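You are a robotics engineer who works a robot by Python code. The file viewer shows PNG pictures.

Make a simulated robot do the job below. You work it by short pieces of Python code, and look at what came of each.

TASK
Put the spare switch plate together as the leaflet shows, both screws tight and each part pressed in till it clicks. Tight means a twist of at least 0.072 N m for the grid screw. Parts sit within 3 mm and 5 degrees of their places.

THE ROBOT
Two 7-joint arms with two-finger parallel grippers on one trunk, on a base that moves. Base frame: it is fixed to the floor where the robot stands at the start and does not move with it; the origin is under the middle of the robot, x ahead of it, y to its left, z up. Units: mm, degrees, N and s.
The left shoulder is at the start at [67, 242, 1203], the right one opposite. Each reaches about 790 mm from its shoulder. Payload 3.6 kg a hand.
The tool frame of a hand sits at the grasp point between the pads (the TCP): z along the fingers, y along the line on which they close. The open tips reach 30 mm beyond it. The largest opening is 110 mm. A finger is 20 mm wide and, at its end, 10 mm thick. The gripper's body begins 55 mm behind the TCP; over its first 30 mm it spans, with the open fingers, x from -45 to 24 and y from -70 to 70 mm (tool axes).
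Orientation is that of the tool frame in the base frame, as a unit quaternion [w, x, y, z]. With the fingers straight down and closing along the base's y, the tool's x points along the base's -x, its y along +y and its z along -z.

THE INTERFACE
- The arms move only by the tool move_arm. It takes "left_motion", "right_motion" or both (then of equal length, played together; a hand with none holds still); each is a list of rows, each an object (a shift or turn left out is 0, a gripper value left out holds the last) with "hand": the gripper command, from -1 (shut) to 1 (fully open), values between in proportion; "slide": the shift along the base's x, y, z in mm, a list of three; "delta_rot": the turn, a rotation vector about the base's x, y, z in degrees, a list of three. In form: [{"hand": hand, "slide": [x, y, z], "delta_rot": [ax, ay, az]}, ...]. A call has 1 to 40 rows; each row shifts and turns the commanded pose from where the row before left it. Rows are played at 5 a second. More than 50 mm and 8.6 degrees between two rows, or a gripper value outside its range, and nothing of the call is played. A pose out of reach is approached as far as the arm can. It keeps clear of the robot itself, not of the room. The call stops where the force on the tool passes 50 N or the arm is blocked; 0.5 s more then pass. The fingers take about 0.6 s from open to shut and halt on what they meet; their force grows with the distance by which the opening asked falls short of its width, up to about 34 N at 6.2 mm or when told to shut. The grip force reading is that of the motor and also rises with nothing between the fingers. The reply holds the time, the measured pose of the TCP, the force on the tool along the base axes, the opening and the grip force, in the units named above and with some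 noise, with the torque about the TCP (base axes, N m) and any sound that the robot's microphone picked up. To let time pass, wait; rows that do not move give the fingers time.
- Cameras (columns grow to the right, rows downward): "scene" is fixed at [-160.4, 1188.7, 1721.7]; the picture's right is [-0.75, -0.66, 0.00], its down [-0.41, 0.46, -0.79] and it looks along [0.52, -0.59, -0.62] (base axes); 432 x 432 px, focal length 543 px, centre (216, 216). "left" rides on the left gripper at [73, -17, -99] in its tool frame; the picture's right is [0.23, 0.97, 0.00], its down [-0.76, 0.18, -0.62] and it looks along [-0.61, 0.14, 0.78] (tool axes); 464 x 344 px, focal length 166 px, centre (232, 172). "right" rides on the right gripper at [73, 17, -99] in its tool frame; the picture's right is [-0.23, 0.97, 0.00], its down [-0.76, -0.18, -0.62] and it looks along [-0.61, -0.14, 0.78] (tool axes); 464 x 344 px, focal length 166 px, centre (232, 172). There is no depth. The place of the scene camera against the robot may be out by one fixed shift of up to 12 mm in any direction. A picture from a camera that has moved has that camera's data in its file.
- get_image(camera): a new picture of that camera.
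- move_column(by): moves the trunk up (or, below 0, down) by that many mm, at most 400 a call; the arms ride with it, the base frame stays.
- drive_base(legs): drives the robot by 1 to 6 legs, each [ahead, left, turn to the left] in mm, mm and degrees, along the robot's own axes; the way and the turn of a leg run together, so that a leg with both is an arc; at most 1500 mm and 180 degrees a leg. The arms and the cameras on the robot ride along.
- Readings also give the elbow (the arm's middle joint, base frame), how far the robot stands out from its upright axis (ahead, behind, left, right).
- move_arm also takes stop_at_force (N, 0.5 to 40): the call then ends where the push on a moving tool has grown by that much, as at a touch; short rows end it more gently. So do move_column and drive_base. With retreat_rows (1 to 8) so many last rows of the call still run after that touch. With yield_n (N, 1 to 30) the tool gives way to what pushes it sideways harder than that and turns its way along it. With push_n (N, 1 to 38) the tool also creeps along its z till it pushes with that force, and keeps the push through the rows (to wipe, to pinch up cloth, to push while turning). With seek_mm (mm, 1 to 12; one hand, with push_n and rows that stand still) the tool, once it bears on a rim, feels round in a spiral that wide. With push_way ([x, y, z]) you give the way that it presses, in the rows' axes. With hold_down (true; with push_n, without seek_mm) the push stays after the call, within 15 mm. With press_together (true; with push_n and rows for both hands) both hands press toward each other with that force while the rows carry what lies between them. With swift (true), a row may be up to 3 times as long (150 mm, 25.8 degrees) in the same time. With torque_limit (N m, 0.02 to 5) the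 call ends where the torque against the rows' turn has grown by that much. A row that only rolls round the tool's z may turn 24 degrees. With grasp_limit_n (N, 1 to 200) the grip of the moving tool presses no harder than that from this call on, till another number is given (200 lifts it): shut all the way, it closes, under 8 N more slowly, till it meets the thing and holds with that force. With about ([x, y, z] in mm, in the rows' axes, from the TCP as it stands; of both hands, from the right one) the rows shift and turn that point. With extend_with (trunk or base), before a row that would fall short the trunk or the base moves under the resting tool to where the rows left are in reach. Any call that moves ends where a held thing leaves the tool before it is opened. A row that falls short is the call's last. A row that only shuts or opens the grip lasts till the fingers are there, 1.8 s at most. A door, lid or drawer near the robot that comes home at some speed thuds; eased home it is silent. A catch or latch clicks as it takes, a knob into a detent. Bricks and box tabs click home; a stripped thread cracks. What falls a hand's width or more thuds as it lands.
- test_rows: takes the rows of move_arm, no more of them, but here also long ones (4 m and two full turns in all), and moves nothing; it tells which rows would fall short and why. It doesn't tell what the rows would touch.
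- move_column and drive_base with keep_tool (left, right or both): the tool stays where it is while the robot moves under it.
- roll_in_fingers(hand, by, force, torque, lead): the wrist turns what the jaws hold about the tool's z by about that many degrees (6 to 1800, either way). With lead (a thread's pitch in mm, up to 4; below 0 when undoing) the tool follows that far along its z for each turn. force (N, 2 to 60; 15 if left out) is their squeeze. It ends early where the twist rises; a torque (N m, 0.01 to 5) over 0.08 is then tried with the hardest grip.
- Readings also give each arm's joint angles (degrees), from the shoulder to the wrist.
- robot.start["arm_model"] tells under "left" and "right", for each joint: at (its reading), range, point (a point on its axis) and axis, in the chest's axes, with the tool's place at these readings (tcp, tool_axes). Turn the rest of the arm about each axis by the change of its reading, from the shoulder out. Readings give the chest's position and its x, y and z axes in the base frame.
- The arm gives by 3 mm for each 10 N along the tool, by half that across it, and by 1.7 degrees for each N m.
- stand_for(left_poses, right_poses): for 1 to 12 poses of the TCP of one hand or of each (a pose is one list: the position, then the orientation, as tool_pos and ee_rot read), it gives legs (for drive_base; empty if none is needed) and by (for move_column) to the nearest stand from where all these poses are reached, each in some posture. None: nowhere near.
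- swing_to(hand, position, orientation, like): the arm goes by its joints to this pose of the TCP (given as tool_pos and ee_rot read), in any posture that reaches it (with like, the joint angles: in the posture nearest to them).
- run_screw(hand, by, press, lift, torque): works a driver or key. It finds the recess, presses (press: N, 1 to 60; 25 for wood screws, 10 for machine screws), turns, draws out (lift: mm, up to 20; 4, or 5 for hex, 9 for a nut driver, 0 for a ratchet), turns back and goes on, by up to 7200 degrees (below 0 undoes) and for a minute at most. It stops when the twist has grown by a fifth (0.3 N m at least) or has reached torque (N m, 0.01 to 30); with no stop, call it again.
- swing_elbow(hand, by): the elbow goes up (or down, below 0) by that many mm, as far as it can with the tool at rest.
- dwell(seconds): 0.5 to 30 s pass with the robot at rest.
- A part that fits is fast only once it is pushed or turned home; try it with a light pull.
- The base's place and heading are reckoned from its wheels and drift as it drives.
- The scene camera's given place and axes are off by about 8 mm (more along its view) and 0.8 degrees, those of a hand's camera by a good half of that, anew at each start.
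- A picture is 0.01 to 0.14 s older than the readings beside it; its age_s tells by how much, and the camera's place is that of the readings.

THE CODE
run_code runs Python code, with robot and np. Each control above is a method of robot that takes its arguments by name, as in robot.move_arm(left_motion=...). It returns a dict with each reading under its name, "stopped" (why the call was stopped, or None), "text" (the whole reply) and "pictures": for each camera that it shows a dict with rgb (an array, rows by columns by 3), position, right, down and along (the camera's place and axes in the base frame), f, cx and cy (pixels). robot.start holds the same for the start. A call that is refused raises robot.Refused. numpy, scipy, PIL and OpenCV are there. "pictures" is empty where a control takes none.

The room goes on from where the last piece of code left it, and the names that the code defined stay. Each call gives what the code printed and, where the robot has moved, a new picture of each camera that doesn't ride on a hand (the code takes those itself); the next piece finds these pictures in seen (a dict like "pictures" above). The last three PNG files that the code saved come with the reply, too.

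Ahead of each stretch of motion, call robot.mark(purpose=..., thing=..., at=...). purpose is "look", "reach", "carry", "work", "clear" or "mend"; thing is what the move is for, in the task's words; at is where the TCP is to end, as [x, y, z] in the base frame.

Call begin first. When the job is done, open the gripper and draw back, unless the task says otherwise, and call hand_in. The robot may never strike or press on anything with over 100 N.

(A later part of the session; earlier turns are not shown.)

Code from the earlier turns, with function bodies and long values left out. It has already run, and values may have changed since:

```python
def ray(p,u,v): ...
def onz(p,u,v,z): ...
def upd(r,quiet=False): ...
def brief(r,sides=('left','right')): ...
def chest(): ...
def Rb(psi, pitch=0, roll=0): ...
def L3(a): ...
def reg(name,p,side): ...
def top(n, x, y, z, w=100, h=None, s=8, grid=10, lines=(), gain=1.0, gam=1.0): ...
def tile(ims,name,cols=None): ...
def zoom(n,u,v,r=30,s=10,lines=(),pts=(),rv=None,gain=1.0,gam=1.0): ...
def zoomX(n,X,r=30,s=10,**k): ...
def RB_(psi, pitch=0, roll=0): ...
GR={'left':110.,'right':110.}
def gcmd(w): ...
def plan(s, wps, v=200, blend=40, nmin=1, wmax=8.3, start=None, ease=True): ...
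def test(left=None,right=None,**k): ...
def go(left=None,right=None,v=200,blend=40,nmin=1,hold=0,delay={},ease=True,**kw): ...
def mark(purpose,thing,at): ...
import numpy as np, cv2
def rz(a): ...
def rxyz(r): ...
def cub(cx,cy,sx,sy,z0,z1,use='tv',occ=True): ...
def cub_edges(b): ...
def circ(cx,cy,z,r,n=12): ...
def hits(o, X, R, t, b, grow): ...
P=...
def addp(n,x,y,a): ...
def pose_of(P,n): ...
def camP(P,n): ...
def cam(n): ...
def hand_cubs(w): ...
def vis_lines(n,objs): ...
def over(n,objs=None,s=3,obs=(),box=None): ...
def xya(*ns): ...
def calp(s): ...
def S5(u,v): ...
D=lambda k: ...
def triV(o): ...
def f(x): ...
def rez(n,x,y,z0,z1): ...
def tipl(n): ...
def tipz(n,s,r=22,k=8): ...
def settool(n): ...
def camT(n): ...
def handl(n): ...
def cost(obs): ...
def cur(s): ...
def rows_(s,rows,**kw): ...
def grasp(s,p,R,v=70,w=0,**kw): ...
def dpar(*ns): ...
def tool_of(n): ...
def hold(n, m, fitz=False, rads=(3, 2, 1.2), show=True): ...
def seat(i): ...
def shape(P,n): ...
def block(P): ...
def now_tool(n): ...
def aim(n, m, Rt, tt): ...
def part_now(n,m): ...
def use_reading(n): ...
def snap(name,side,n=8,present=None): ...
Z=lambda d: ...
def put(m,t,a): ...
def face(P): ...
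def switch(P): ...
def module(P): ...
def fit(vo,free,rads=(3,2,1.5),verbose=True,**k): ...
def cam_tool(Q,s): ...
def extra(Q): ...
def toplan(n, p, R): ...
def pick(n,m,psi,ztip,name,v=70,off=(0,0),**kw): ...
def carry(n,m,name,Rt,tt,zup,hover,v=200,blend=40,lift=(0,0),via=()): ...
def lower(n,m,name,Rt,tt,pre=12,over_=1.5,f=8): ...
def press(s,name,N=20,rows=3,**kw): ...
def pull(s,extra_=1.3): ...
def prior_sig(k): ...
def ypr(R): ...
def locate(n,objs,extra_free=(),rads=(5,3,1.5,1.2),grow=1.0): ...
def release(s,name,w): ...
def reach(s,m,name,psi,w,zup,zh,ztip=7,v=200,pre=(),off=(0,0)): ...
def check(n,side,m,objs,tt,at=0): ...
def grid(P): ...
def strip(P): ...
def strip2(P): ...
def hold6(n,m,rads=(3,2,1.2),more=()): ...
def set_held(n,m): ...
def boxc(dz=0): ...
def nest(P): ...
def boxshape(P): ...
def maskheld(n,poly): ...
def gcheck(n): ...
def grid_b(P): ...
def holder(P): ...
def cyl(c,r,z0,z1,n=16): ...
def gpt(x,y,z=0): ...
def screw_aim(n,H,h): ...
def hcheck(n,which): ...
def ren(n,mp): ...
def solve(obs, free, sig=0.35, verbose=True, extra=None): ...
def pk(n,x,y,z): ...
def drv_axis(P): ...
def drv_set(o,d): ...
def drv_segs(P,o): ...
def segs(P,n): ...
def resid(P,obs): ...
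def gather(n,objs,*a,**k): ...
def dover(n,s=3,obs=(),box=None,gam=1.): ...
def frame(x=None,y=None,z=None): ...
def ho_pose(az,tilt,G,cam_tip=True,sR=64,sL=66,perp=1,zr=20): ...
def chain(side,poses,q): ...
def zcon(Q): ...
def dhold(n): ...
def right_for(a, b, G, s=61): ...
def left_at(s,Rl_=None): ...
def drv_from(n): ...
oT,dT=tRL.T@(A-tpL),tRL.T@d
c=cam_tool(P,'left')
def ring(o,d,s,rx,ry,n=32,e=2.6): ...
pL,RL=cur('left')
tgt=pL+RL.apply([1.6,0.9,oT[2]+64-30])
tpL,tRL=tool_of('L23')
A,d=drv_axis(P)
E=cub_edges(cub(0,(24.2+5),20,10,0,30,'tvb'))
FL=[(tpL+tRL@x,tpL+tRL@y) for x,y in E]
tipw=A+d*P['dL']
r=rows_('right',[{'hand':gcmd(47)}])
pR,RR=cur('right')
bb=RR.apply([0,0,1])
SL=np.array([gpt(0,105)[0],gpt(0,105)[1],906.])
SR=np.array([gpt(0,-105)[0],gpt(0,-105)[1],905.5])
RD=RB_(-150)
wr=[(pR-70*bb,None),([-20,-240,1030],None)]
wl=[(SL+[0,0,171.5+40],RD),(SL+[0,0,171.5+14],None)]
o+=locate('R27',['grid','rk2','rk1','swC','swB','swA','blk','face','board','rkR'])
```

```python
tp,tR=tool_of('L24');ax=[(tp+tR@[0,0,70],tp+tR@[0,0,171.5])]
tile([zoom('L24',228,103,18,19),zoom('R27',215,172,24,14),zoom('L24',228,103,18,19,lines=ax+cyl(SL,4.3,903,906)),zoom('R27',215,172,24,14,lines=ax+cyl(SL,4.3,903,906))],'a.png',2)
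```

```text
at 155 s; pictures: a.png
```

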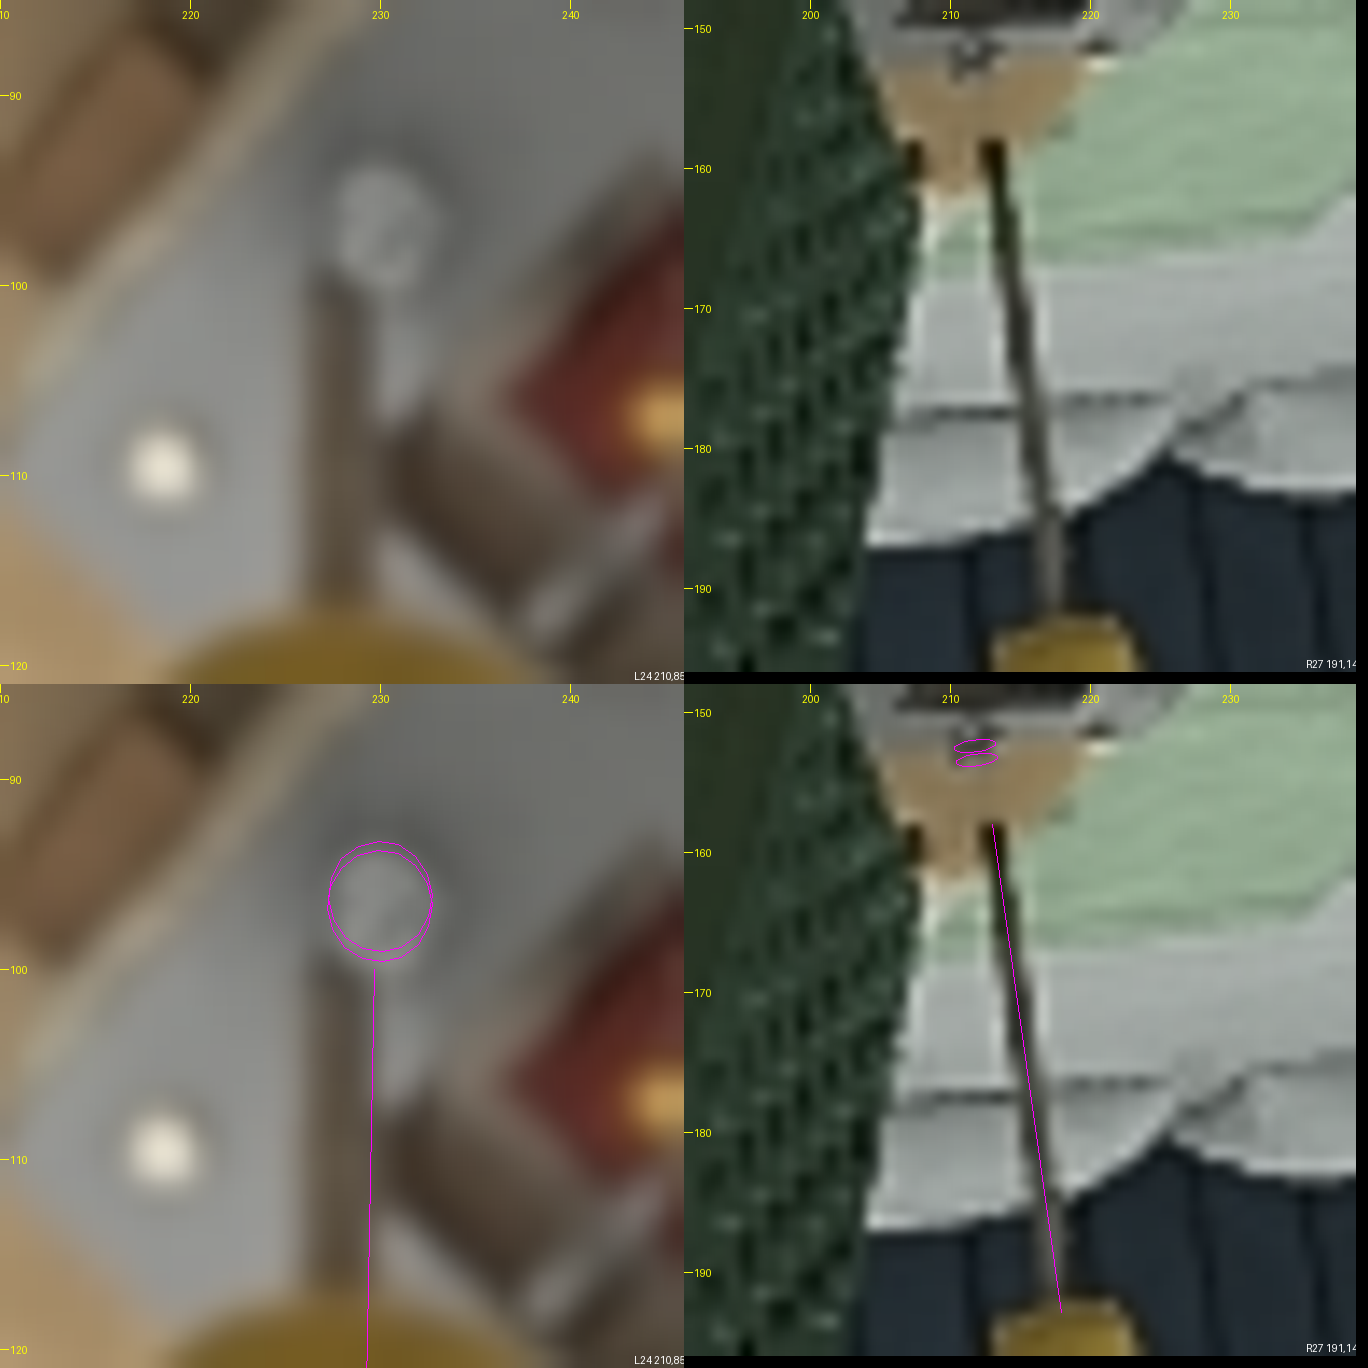

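```python
tp,tR=tool_of('L24')
X,e=triV(dict(L24=(227.85,99.6),R27=(212.9,158.0)));print(X,e,tR.T@(X-tp))
TIP=np.array([0.4,-2.9,171.5])
print('head by left picture',onz(cam('L24'),230.1,96.9,906))
SL=np.array([-108.3,111.7,906.])
def tip_to(n,X):
    pa,Ra=now_tool(n);return cur('left')[0]+(X-(pa+Ra@TIP))
p=tip_to('L24',SL+[0,0,6]);print(p-cur('left')[0])
mark('reach','left grid screw',p)
go(left=[(p,None)],v=25,hold=1)
def tcheck(nl,nr,Sx):
    snap(nl,'left',16);snap(nr,'right',12)
    locate(nl,['grid','rk3','rk2','ho','st4','swC','rkR','board','swB','face']);locate(nr,['grid','rk2','rk1','swC','swB','swA','blk','face','board','rkR'])
    tp,tR=tool_of(nl);t=tp+tR@TIP;print('tip - head',t-Sx)
    L=[(tp+tR@[0.3,-1.6,72],t)]+cyl(Sx,4.3,Sx[2]-3,Sx[2])
    tile([zoomX(nl,Sx,14,24,gam=.9),zoomX(nr,Sx,14,24,gam=.9),zoomX(nl,Sx,14,24,lines=L),zoomX(nr,Sx,14,24,lines=L)],'a.png',2)
tcheck('L25','R28',SL)
```

```text
[-110.33  114.07  919.48] [array([ 0.19, -0.37]), array([0.2 , 0.02])] [  0.37  -2.68 172.16]
head by left picture [-108.29  111.77  906.  ]
[ 2.11 -2.58 -8.14]
stopped: None | left joints allow a turn about the tool's z of: [170.0, -240.0] | t 156.0
  left pB [-105.21  107.34 1083.3 ] ypr [-150.03    0.11    0.04] F [ 0.29 -0.07 -1.1 ] T [-0.01  0.02 -0.01] w 29.0 34.1 q [ 121.   32.  -86.  119.  150. -116.  -23.]
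  L25 fitted TCP [-105.53  108.62 1082.96] - reading [-0.33  1.28 -0.34] ypr [-149.95   -0.2     0.05] reading [-150.03    0.11    0.04] n 936 med 0.19
  R28 fitted TCP [ -19.28 -240.17 1031.17] - reading [ 1.57 -0.15 -0.53] ypr [119.95 -42.39  -0.  ] reading [120.14 -42.28   0.01] n 568 med 0.16
tip - head [ 1.23 -0.8   5.46]
at 156 s; pictures: scene, a.png
```

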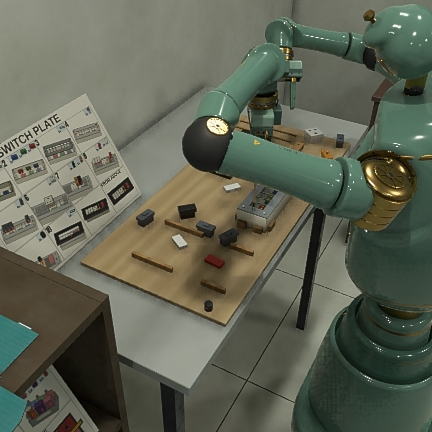

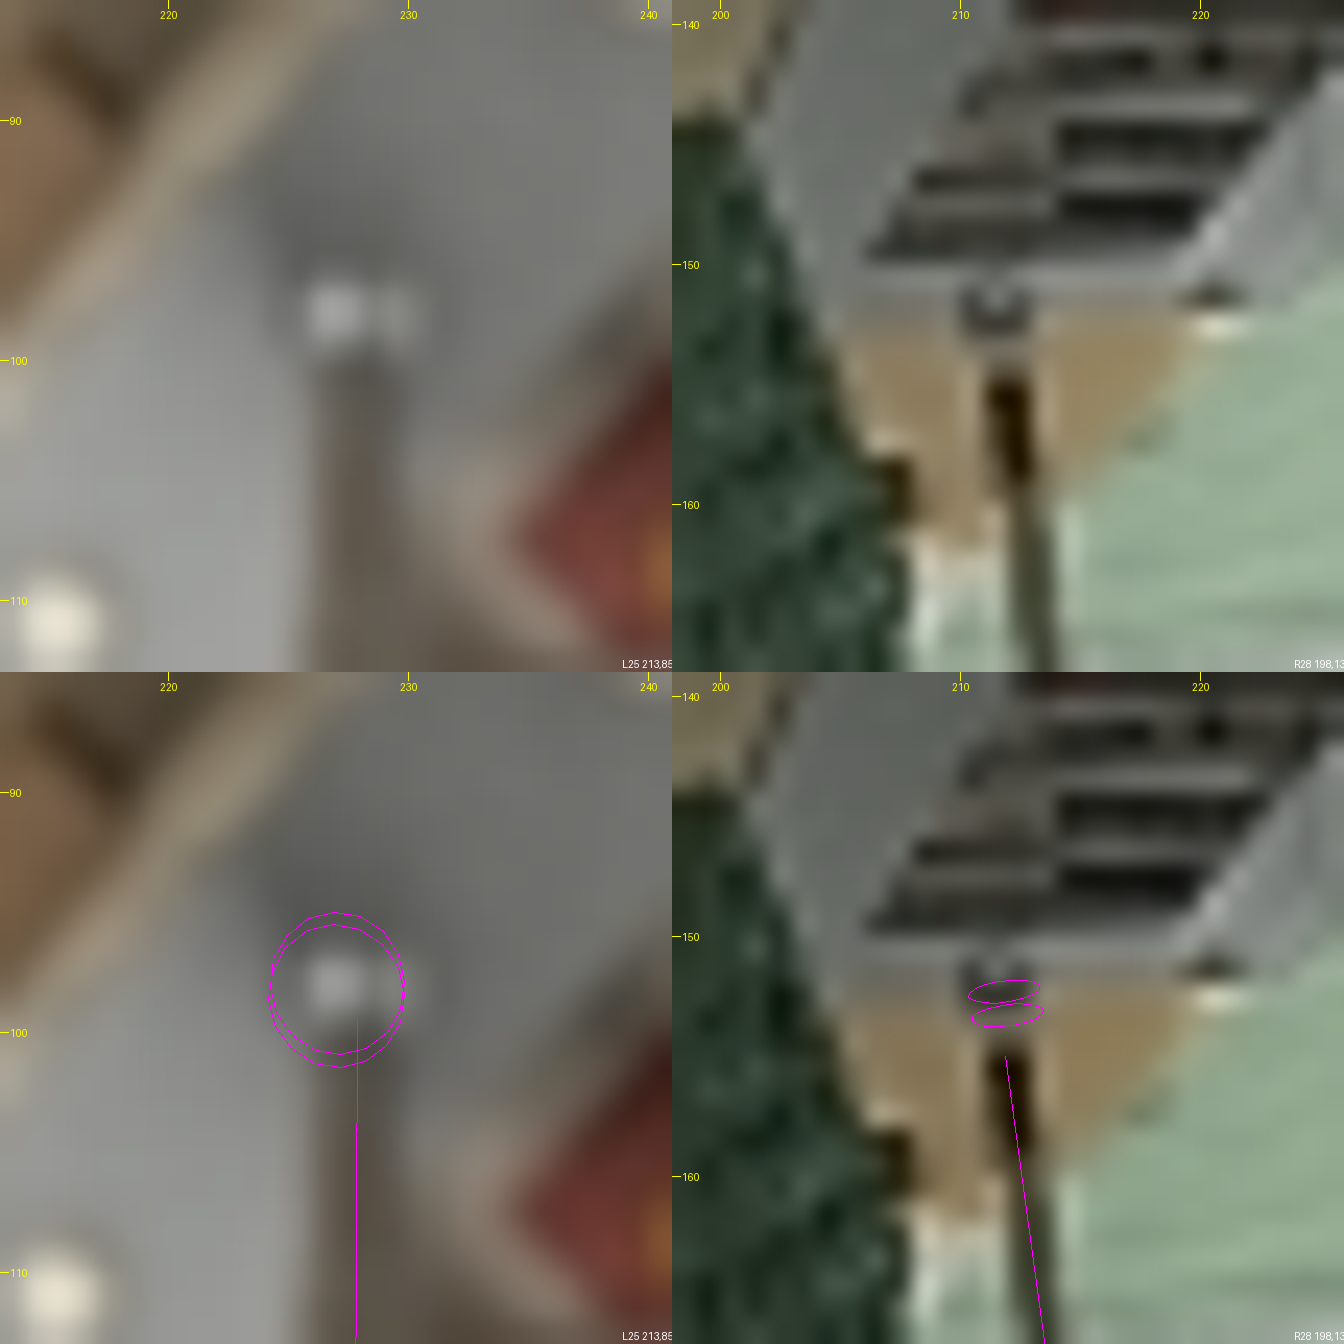

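```python
import inspect
print(cur('left'), cur('right'))
```

```text
(array([-105.21,  107.34, 1083.3 ]), Rotation.from_matrix(array([[ 0.87,  0.5 ,  0.  ],
                            [ 0.5 , -0.87,  0.  ],
                            [ 0.  ,  0.  , -1.  ]]))) (array([ -20.84, -240.02, 1031.7 ]), Rotation.from_matrix(array([[ 0.37, -0.86, -0.34],
                            [-0.64, -0.5 ,  0.58],
                            [-0.67,  0.  , -0.74]])))
at 156 s; pictures: none, as the robot has not moved
```

```python
mark('work','left grid screw',cur('left')[0]+[0,0,-11])
r=robot.run_screw(hand='left',by=3600,press=10,lift=4,torque=0.10)
upd(r,True);brief(r,('left',));print(r['text'])
tcheck('L26','R29',SL+[0,0,-3.5])
```

```text
stopped: None | turned: 859.0 | t 214.0
  left pB [-107.33  113.68 1080.6 ] ypr [84.19 -0.02  0.32] F [-0.41 -0.01 -1.3 ] T [-0.03  0.02  0.02] w 28.8 33.6 q [ 101.   28.  -64.  120.  165. -148. -120.]
time_s: 214.0
left_tool_pos: [464.7, 336.4, 1080.6]
left_ee_rot: [0.002, 0.751, -0.661, -0.002]
left_wrist_force: [-0.4, -0.1, -1.3]
left_wrist_torque: [-0.03, 0.01, 0.02]
left_width: 28.8
left_finger_force: 33.6
left_joint angles: [101.3, 28.2, -63.5, 119.9, 164.9, -148.1, -120.5]
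left_elbow: [396.5, 591.3, 1153.5]
right_tool_pos: [629.0, 11.1, 1031.3]
right_ee_rot: [-0.143, 0.856, -0.37, -0.331]
right_wrist_force: [0.0, 0.1, -0.9]
right_wrist_torque: [0.01, 0.01, 0.03]
right_width: 47.0
right_finger_force: 0.1
right_joint angles: [92.0, 56.9, -70.9, 90.7, -93.0, 119.7, 58.6]
right_elbow: [498.1, -261.9, 1117.8]
trunk travel left (down, up): [-256.0, 507.0]
robot x, y, heading: [114.9, 151.0, 12.9]
stands out: [587.0, 305.0, 436.0, 559.0]
chest position: [182.2, 167.8, 1142.1]
chest axes: [[0.9573, 0.2172, -0.191], [-0.2213, 0.9752, -0.0001], [0.1863, 0.0423, 0.9816]]
turned: 859.0
  L26 fitted TCP [-107.54  114.   1081.  ] - reading [-0.22  0.31  0.4 ] ypr [84.1  -0.06  0.38] reading [84.19 -0.02  0.32] n 259 med 0.12
  R29 fitted TCP [ -19.42 -240.72 1030.62] - reading [ 1.62 -0.33 -0.68] ypr [119.98 -42.42  -0.02] reading [120.14 -42.28   0.01] n 567 med 0.14
tip - head [2.5  1.89 6.99]
at 214 s; pictures: scene, a.png
```

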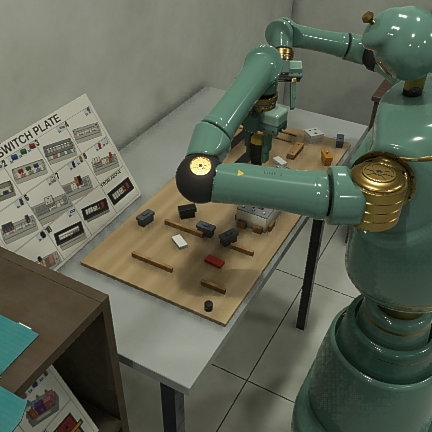

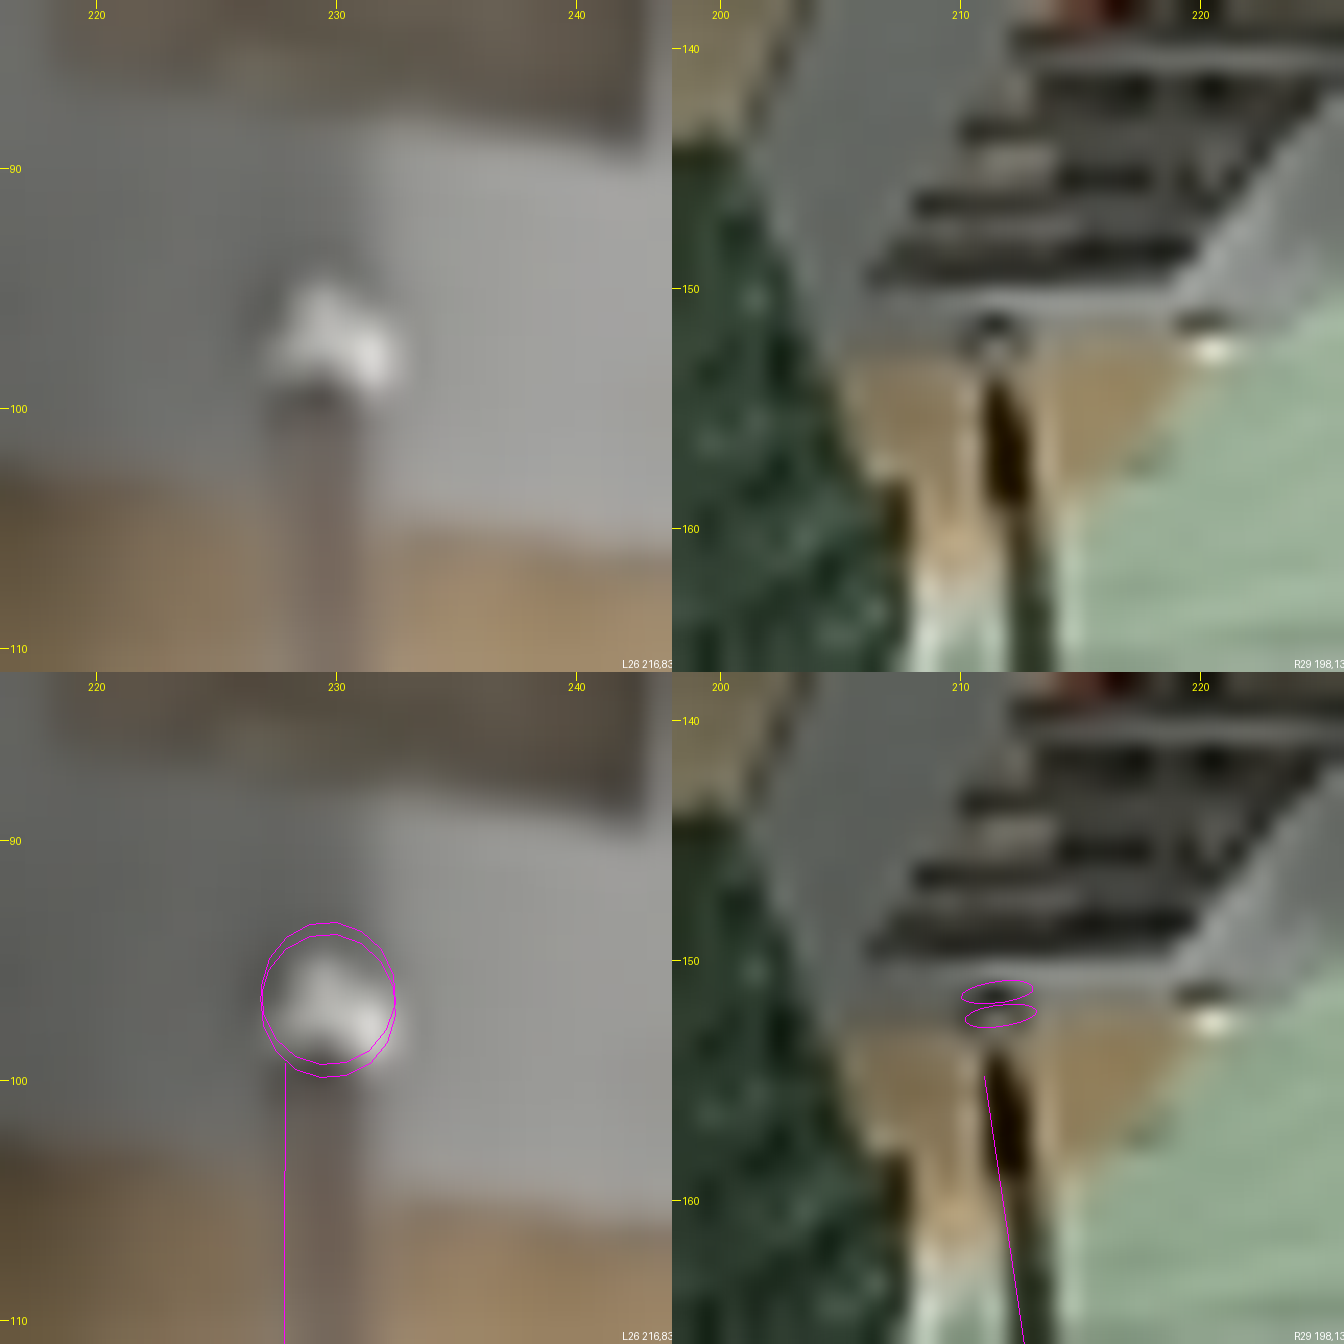

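```python
r=robot.run_screw(hand='left',by=3600,press=10,lift=4,torque=0.10)
upd(r,True);brief(r,('left',))
tcheck('L27','R30',SL+[0,0,-3.5])
```

```text
stopped: the twist has grown | turned: 627.0 / stopped: the twist has grown | t 244.9
  left pB [-106.3   111.49 1074.8 ] ypr [-83.31  -0.03   0.16] F [-0.31  0.89 -1.1 ] T [0.05 0.06 0.02] w 28.8 34.0 q [ 130.   33.  -95.  121.  149. -106.   36.]
  L27 fitted TCP [-107.84  111.64 1075.06] - reading [-1.54  0.15  0.26] ypr [-83.27  -0.17   0.07] reading [-83.31  -0.03   0.16] n 434 med 0.15
  R30 fitted TCP [ -19.46 -241.1  1030.22] - reading [ 1.66 -0.32 -0.88] ypr [120.04 -42.47  -0.06] reading [120.17 -42.42  -0.07] n 568 med 0.15
tip - head [-2.2  -0.48  1.06]
at 245 s; pictures: scene, a.png
```

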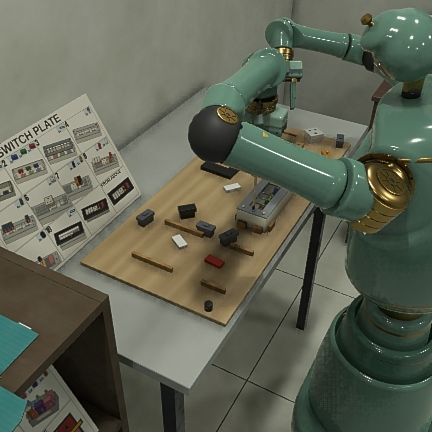

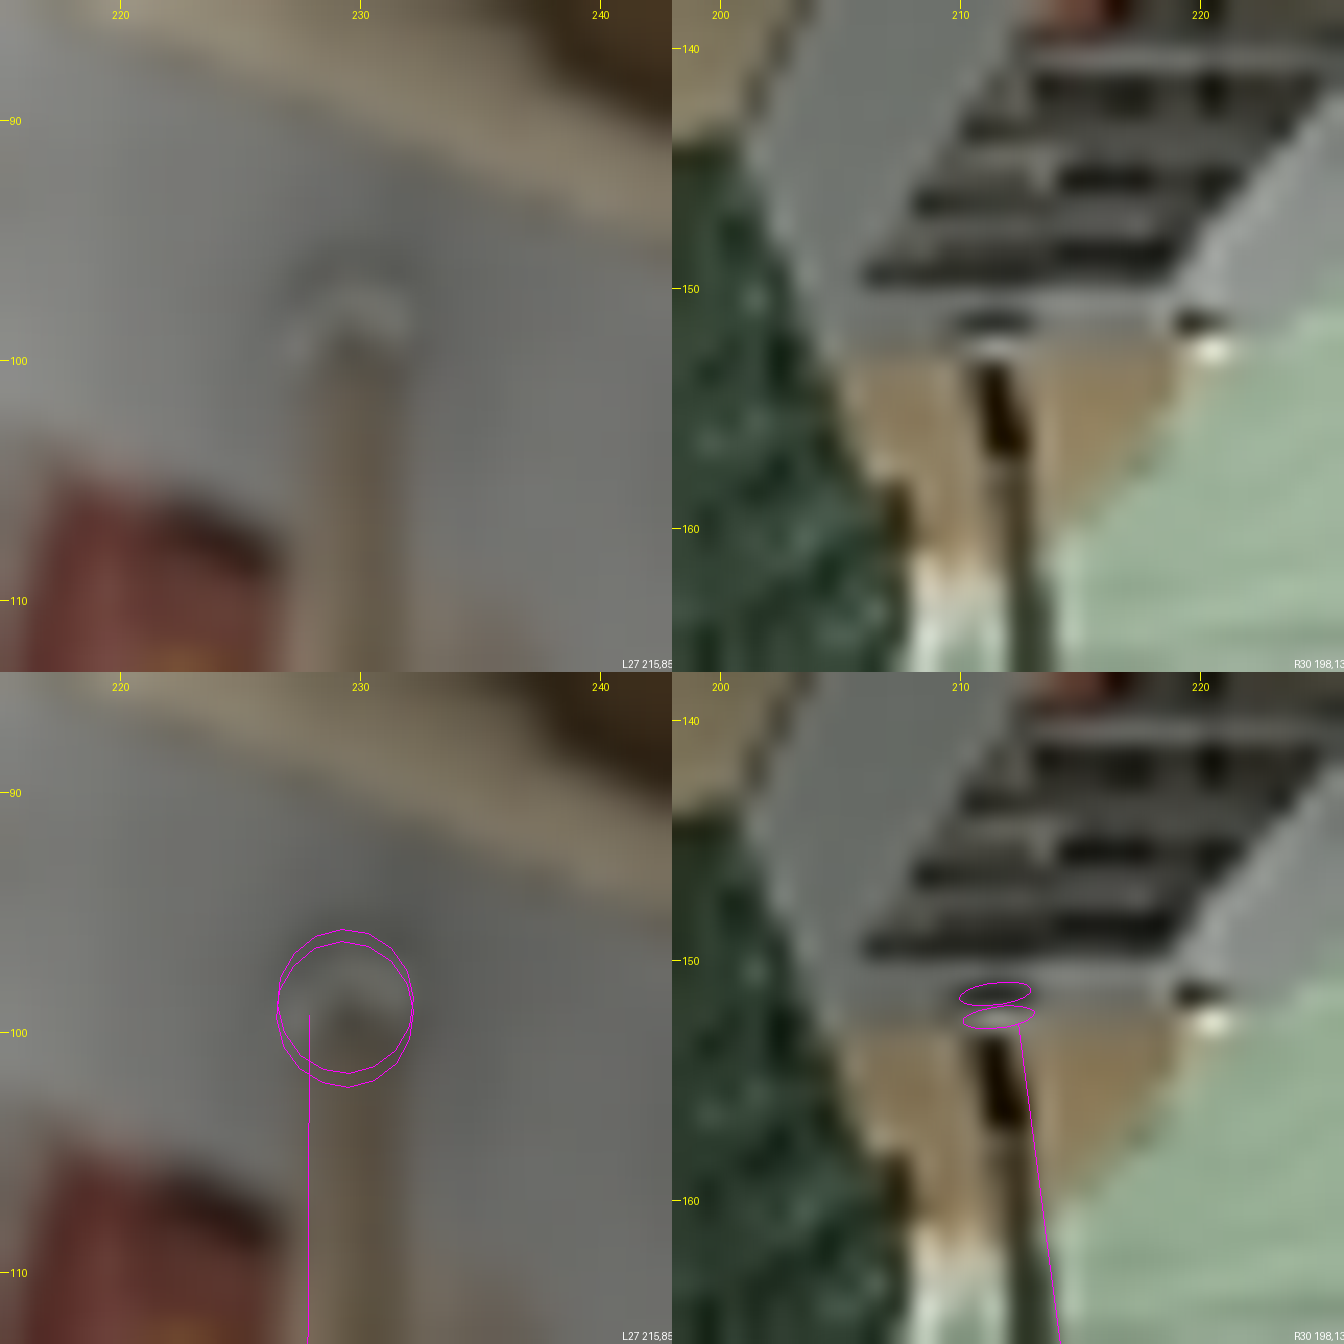

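```python
print(r['text']);print([k for k in r.keys()])
tile([zoomX(n,SL+[0,0,-3.5],12,24,gam=.9) for n in ('R28','R29','R30')]+[zoomX(n,SL+[0,0,-3.5],12,24,gam=.9,lines=cyl(SL,4.3,899.4,902.4)) for n in ('R28','R29','R30')],'a.png',3)
```

```text
time_s: 244.9
left_tool_pos: [466.2, 334.5, 1074.8]
left_ee_rot: [0.001, 0.575, 0.818, 0.001]
left_wrist_force: [-0.5, 0.8, -1.1]
left_wrist_torque: [0.04, 0.07, 0.02]
left_width: 28.8
left_finger_force: 34.0
left_joint angles: [129.9, 33.0, -95.0, 120.7, 149.3, -105.5, 36.4]
left_elbow: [356.0, 605.7, 1266.5]
right_tool_pos: [629.0, 10.7, 1031.1]
right_ee_rot: [-0.144, 0.856, -0.37, -0.332]
right_wrist_force: [-0.3, -0.9, -0.8]
right_wrist_torque: [-0.02, 0.03, 0.03]
right_width: 47.0
right_finger_force: 0.1
right_joint angles: [92.5, 57.0, -70.7, 91.0, -93.0, 120.1, 58.8]
right_elbow: [496.9, -263.4, 1116.3]
trunk travel left (down, up): [-251.0, 512.0]
robot x, y, heading: [114.9, 151.0, 12.9]
stands out: [588.0, 305.0, 448.0, 560.0]
chest position: [183.6, 167.2, 1137.0]
chest axes: [[0.9564, 0.2171, -0.1951], [-0.2213, 0.9752, 0.0003], [0.1904, 0.0428, 0.9808]]
turned: 627.0
stopped: the twist has grown
['stopped', 'text', 'time_s', 'left_tool_pos', 'left_ee_rot', 'left_wrist_force', 'left_wrist_torque', 'left_width', 'left_finger_force', 'left_joint angles', 'left_elbow', 'right_tool_pos', 'right_ee_rot', 'right_wrist_force', 'right_wrist_torque', 'right_width', 'right_finger_force', 'right_joint angles', 'right_elbow', 'trunk travel left (down, up)', 'robot x, y, heading', 'stands out', 'chest position', 'chest axes', 'turned', 'pictures']
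at 245 s; pictures: a.png
```

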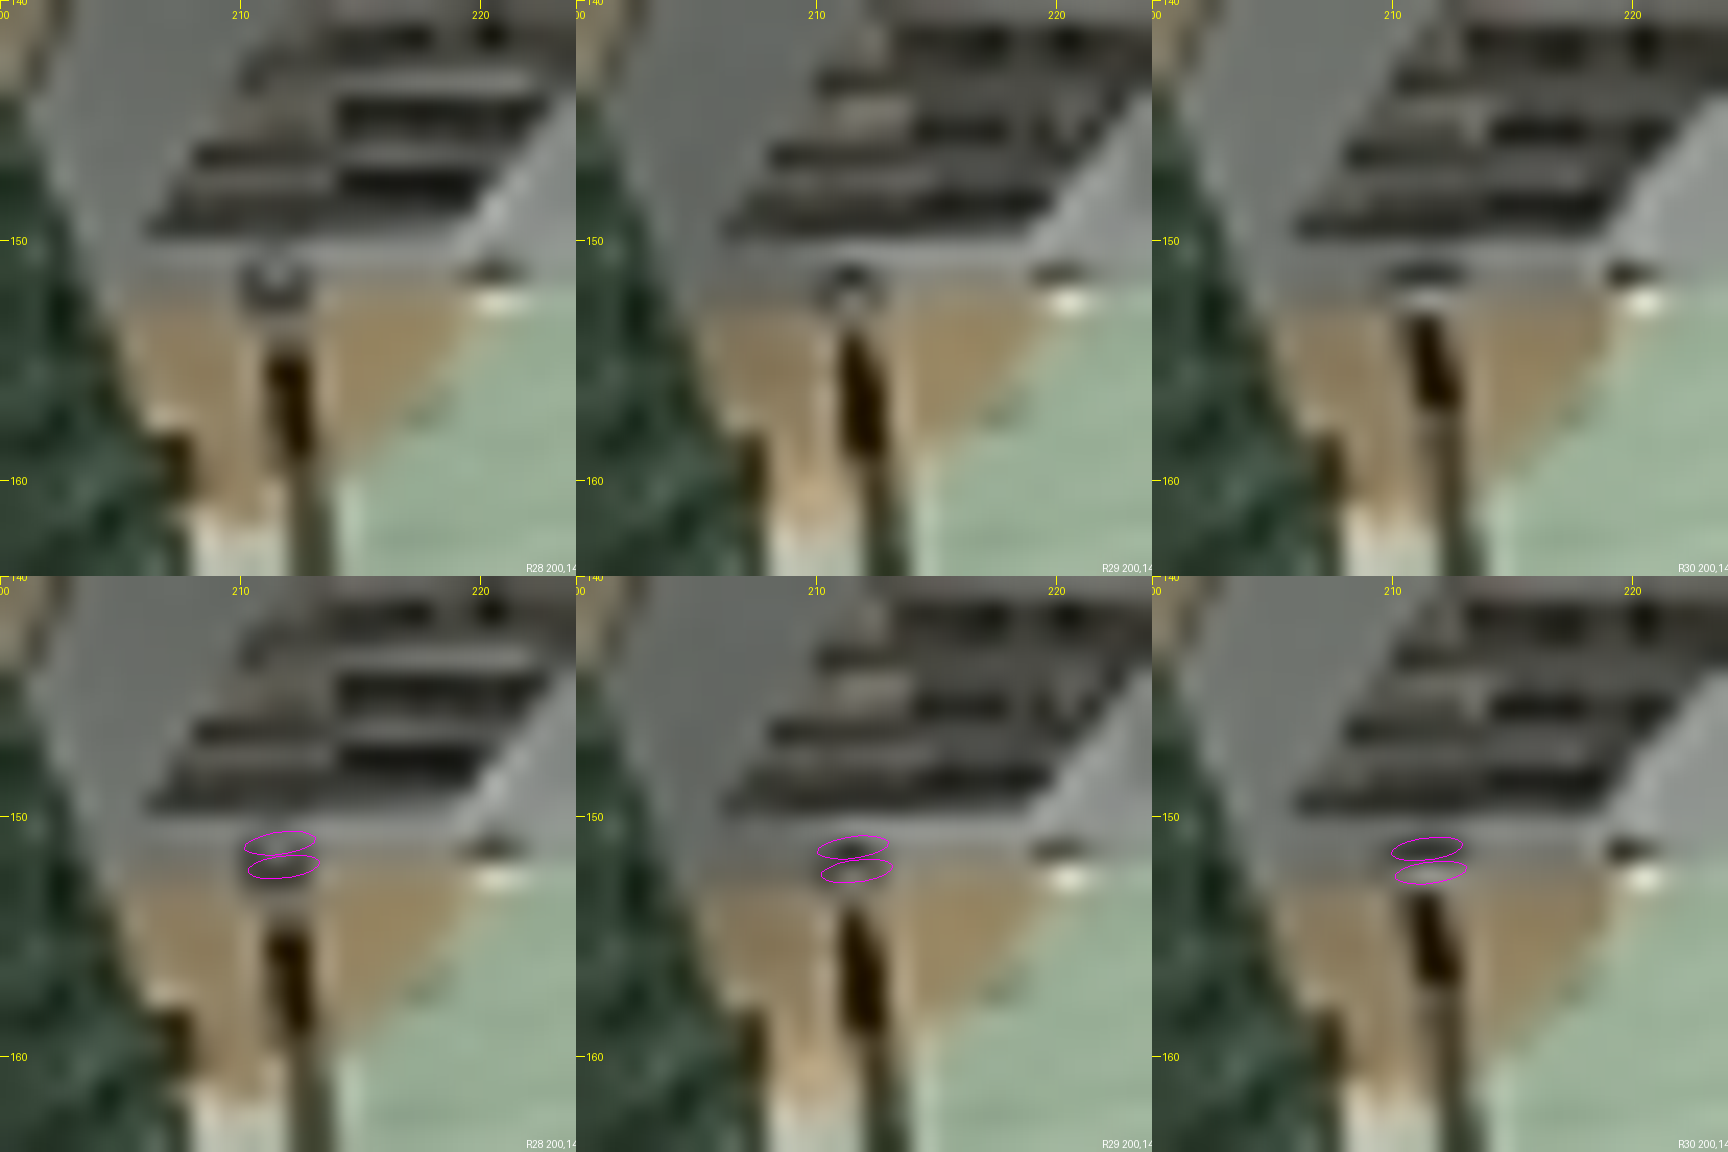

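```python
for (nl,ul),(nr,ur) in [(('L26',(229.5,99.3)),('R29',(211.3,153.6))),(('L27',(229.7,98.8)),('R30',(211.3,152.8)))]:
    X=triV({nl:ul,nr:ur}) if 'items' in inspect.getsource(triV) else triV([(nl,*ul),(nr,*ur)])
    print(X)
    X=X[0] if isinstance(X,tuple) else X
    tp,tR=tool_of(nl);print(tR.T@(X-tp))
tile([zoomX('R30',SR,12,24,gam=.9),zoomX('R30',SR,12,24,gam=.9,lines=cyl(SR,4.3,SR[2]-3,SR[2]))],'a.png',2)
```

```text
(array([-107.88,  114.54,  905.33]), [array([-0.3 ,  0.06]), array([ 0.16, -0.03])])
[ -0.33  -0.76 175.67]
(array([-107.84,  112.83,  903.3 ]), [array([0.21, 0.01]), array([ 0.11, -0.01])])
[  1.69  -0.08 171.76]
at 245 s; pictures: a.png
```

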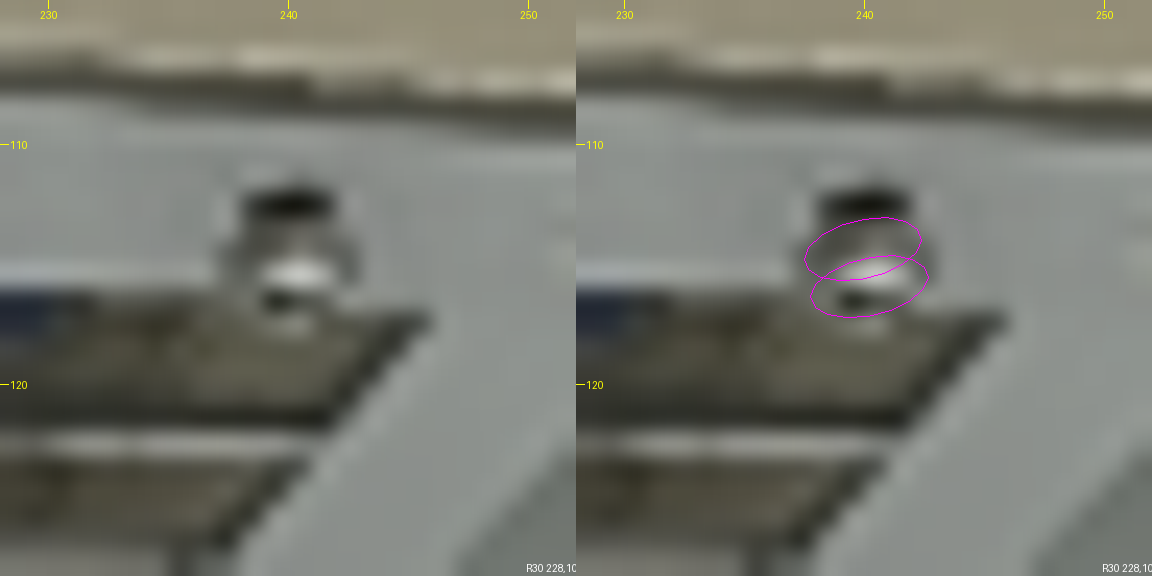

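```python
TIP=np.array([0.7,-0.3,175.])
p0,R0_=cur('left')
Rg=RB_(-10)
pt=SR+[0,0,5]-Rg.as_matrix()@TIP
wp=[(p0+[0,0,28],R0_,None),([pt[0],pt[1],p0[2]+28],Rg,None),(pt,None,None)]
test(left=wp)
print(pt)
```

```text
[12] every row is in reach
[-107.78  -97.76 1085.5 ]
at 245 s; pictures: scene
```

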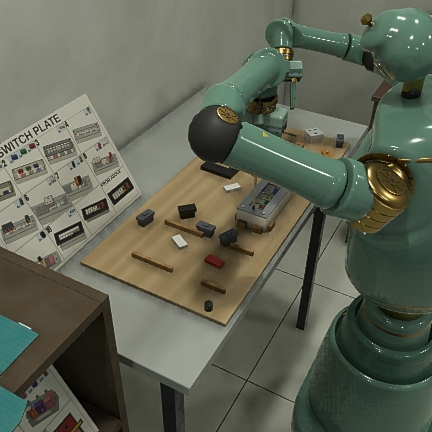

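```python
mark('reach','right grid screw',pt)
r=go(left=wp,v=150,blend=12,hold=1)
tcheck('L28','R31',SR)
```

```text
stopped: None | left joints allow a turn about the tool's z of: [330.0, -80.0] | t 247.8
  left pB [-109.9   -96.81 1083.9 ] ypr [-9.89 -0.24  0.34] F [-0.02 -0.51 -0.3 ] T [-0.05  0.02  0.  ] w 28.8 33.2 q [ 134.   -7. -100.   87.  153.  -96.  107.]
  L28 fitted TCP [-109.77  -97.51 1085.07] - reading [ 0.13 -0.7   1.17] ypr [-9.91 -0.34  0.36] reading [-9.89 -0.24  0.34] n 930 med 0.14
  R31 fitted TCP [ -19.57 -241.12 1030.19] - reading [ 1.65 -0.37 -0.81] ypr [120.01 -42.46  -0.03] reading [120.17 -42.42  -0.07] n 560 med 0.16
tip - head [-0.77  1.15  4.57]
at 248 s; pictures: scene, a.png
```

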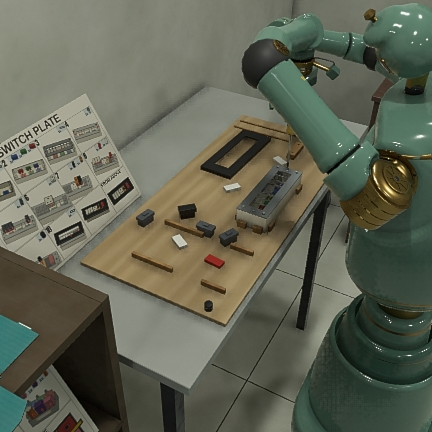

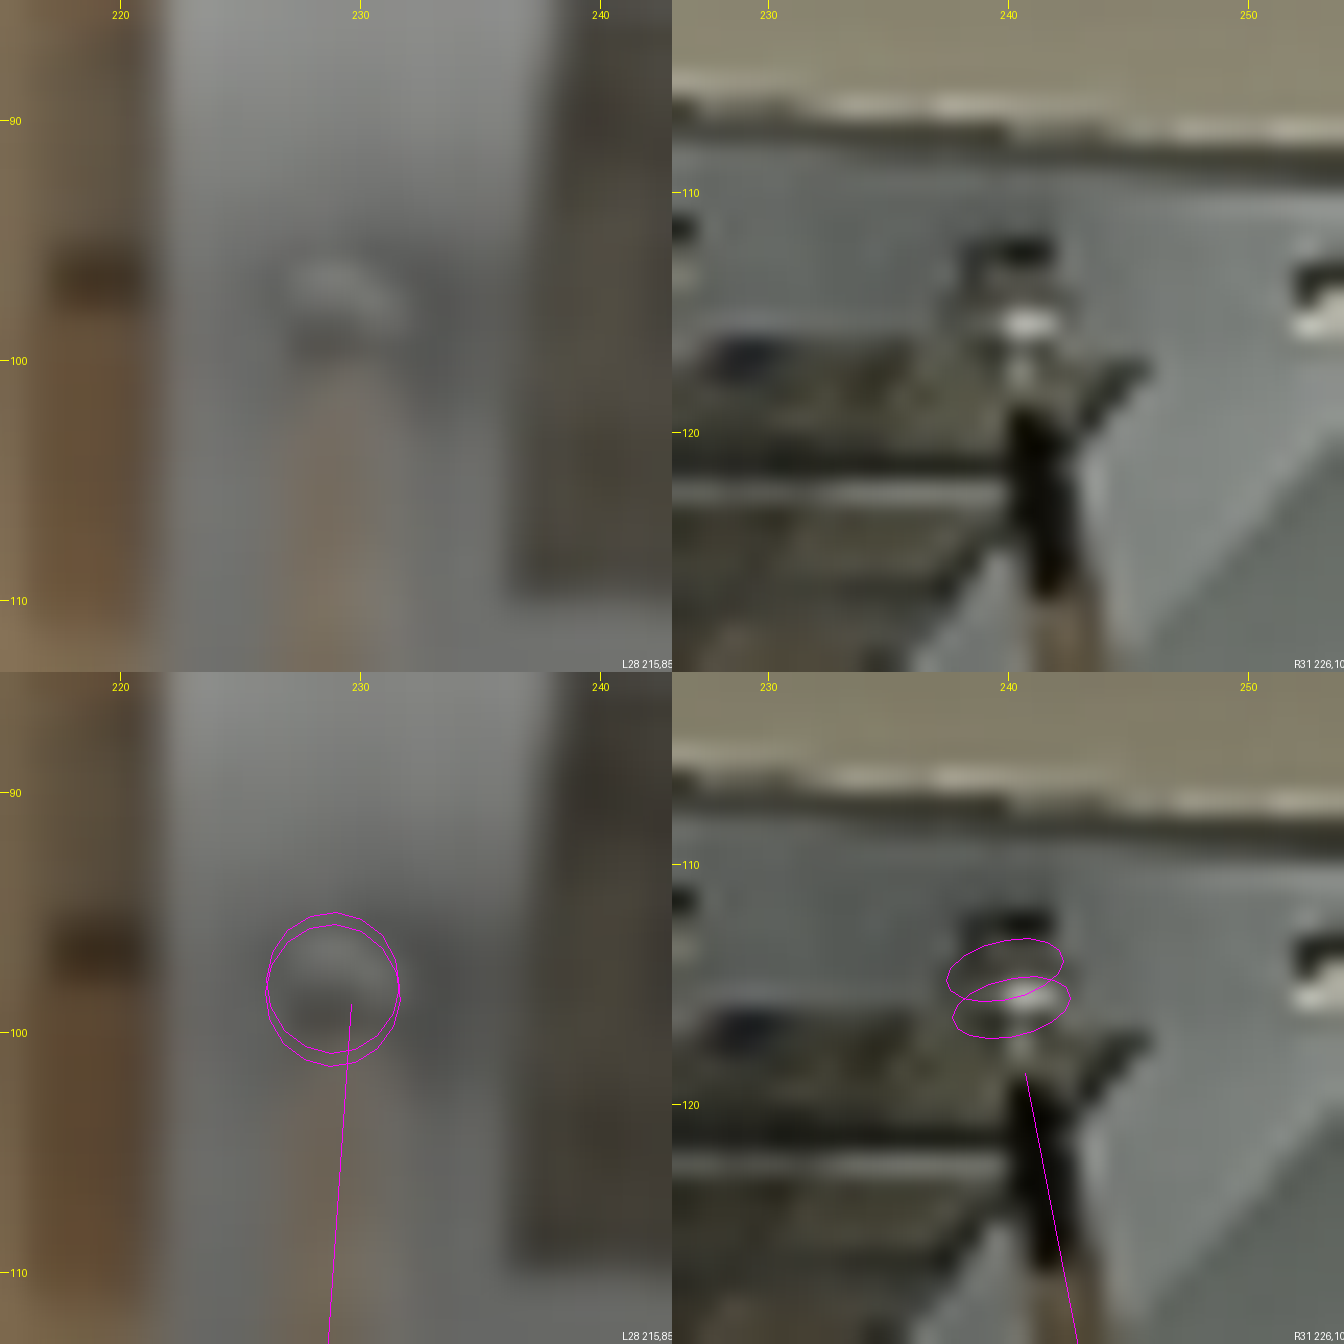

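```python
mark('work','right grid screw',cur('left')[0]+[0,0,-10])
r=robot.run_screw(hand='left',by=3600,press=10,lift=4,torque=0.10)
upd(r,True);brief(r,('left',))
tcheck('L29','R32',SR+[0,0,-3.1])
```

```text
stopped: None | turned: 1049.0 | t 311.6
  left pB [-108.42  -98.39 1080.4 ] ypr [62.11 -0.5  -0.1 ] F [-0.32 -0.95 -0.3 ] T [ 0.01 -0.02 -0.01] w 28.8 34.1 q [  97.  -12.  -63.   87.  158. -163. -127.]
  L29 fitted TCP [-108.45  -98.17 1081.03] - reading [-0.03  0.22  0.63] ypr [62.16 -0.74 -0.12] reading [62.11 -0.5  -0.1 ] n 538 med 0.19
  R32 fitted TCP [ -19.52 -241.4  1030.72] - reading [ 1.6  -0.62 -0.58] ypr [120.03 -42.42  -0.06] reading [120.14 -42.28   0.01] n 559 med 0.16
tip - head [1.39 0.83 3.64]
at 312 s; pictures: scene, a.png
```

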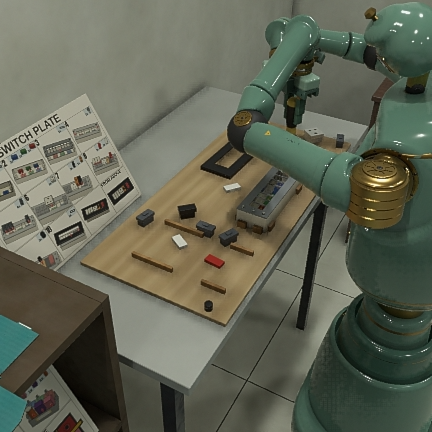

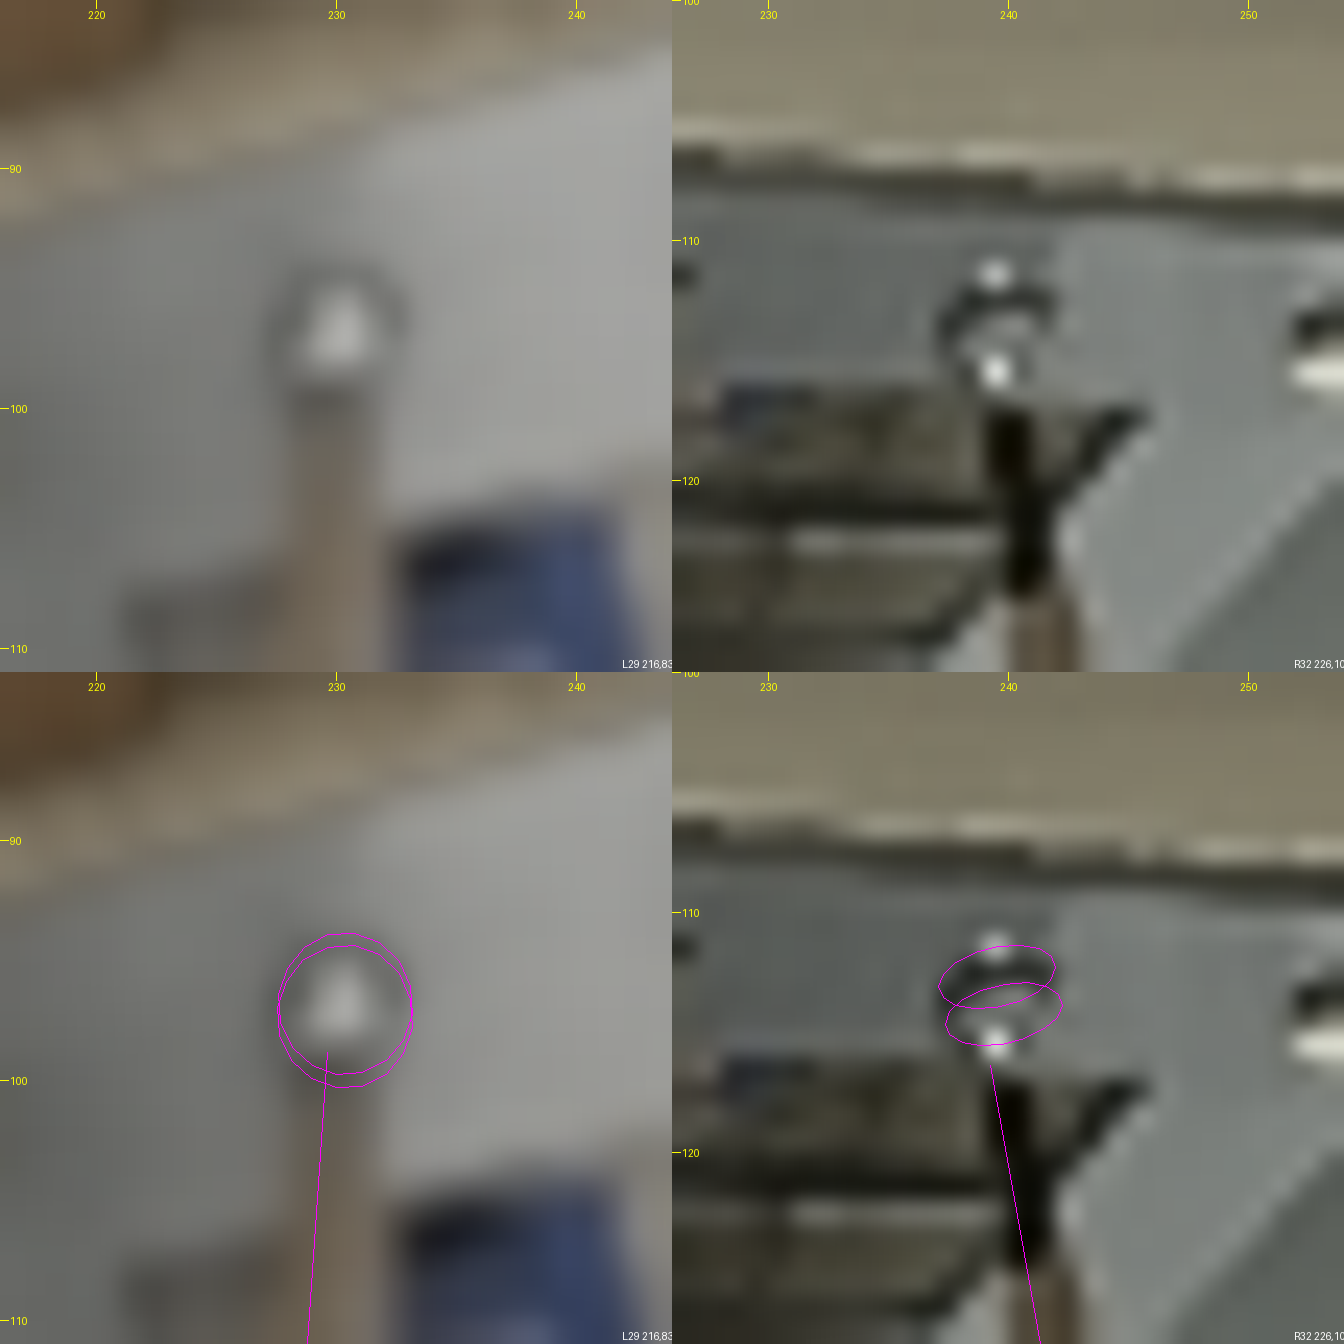

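```python
r=robot.run_screw(hand='left',by=3600,press=10,lift=4,torque=0.10)
upd(r,True);brief(r,('left',))
tcheck('L30','R33',SR+[0,0,-3.1])
```

```text
stopped: the twist has grown | turned: 479.0 / stopped: the twist has grown | t 333.4
  left pB [-107.27  -97.42 1073.8 ] ypr [131.26  -0.29  -0.15] F [ 0.19 -0.05 -1.2 ] T [-0.02  0.07  0.02] w 28.8 34.1 q [ 100.  -11.  -67.   87.  149. -149.  -70.]
  L30 fitted TCP [-107.9   -98.7  1074.74] - reading [-0.63 -1.28  0.94] ypr [131.33  -0.62  -0.28] reading [131.26  -0.29  -0.15] n 502 med 0.16
  R33 fitted TCP [ -19.46 -241.48 1030.75] - reading [ 1.64 -0.8  -0.45] ypr [120.03 -42.42  -0.04] reading [120.17 -42.42  -0.07] n 565 med 0.17
tip - head [ 0.71  0.87 -2.66]
at 333 s; pictures: scene, a.png
```

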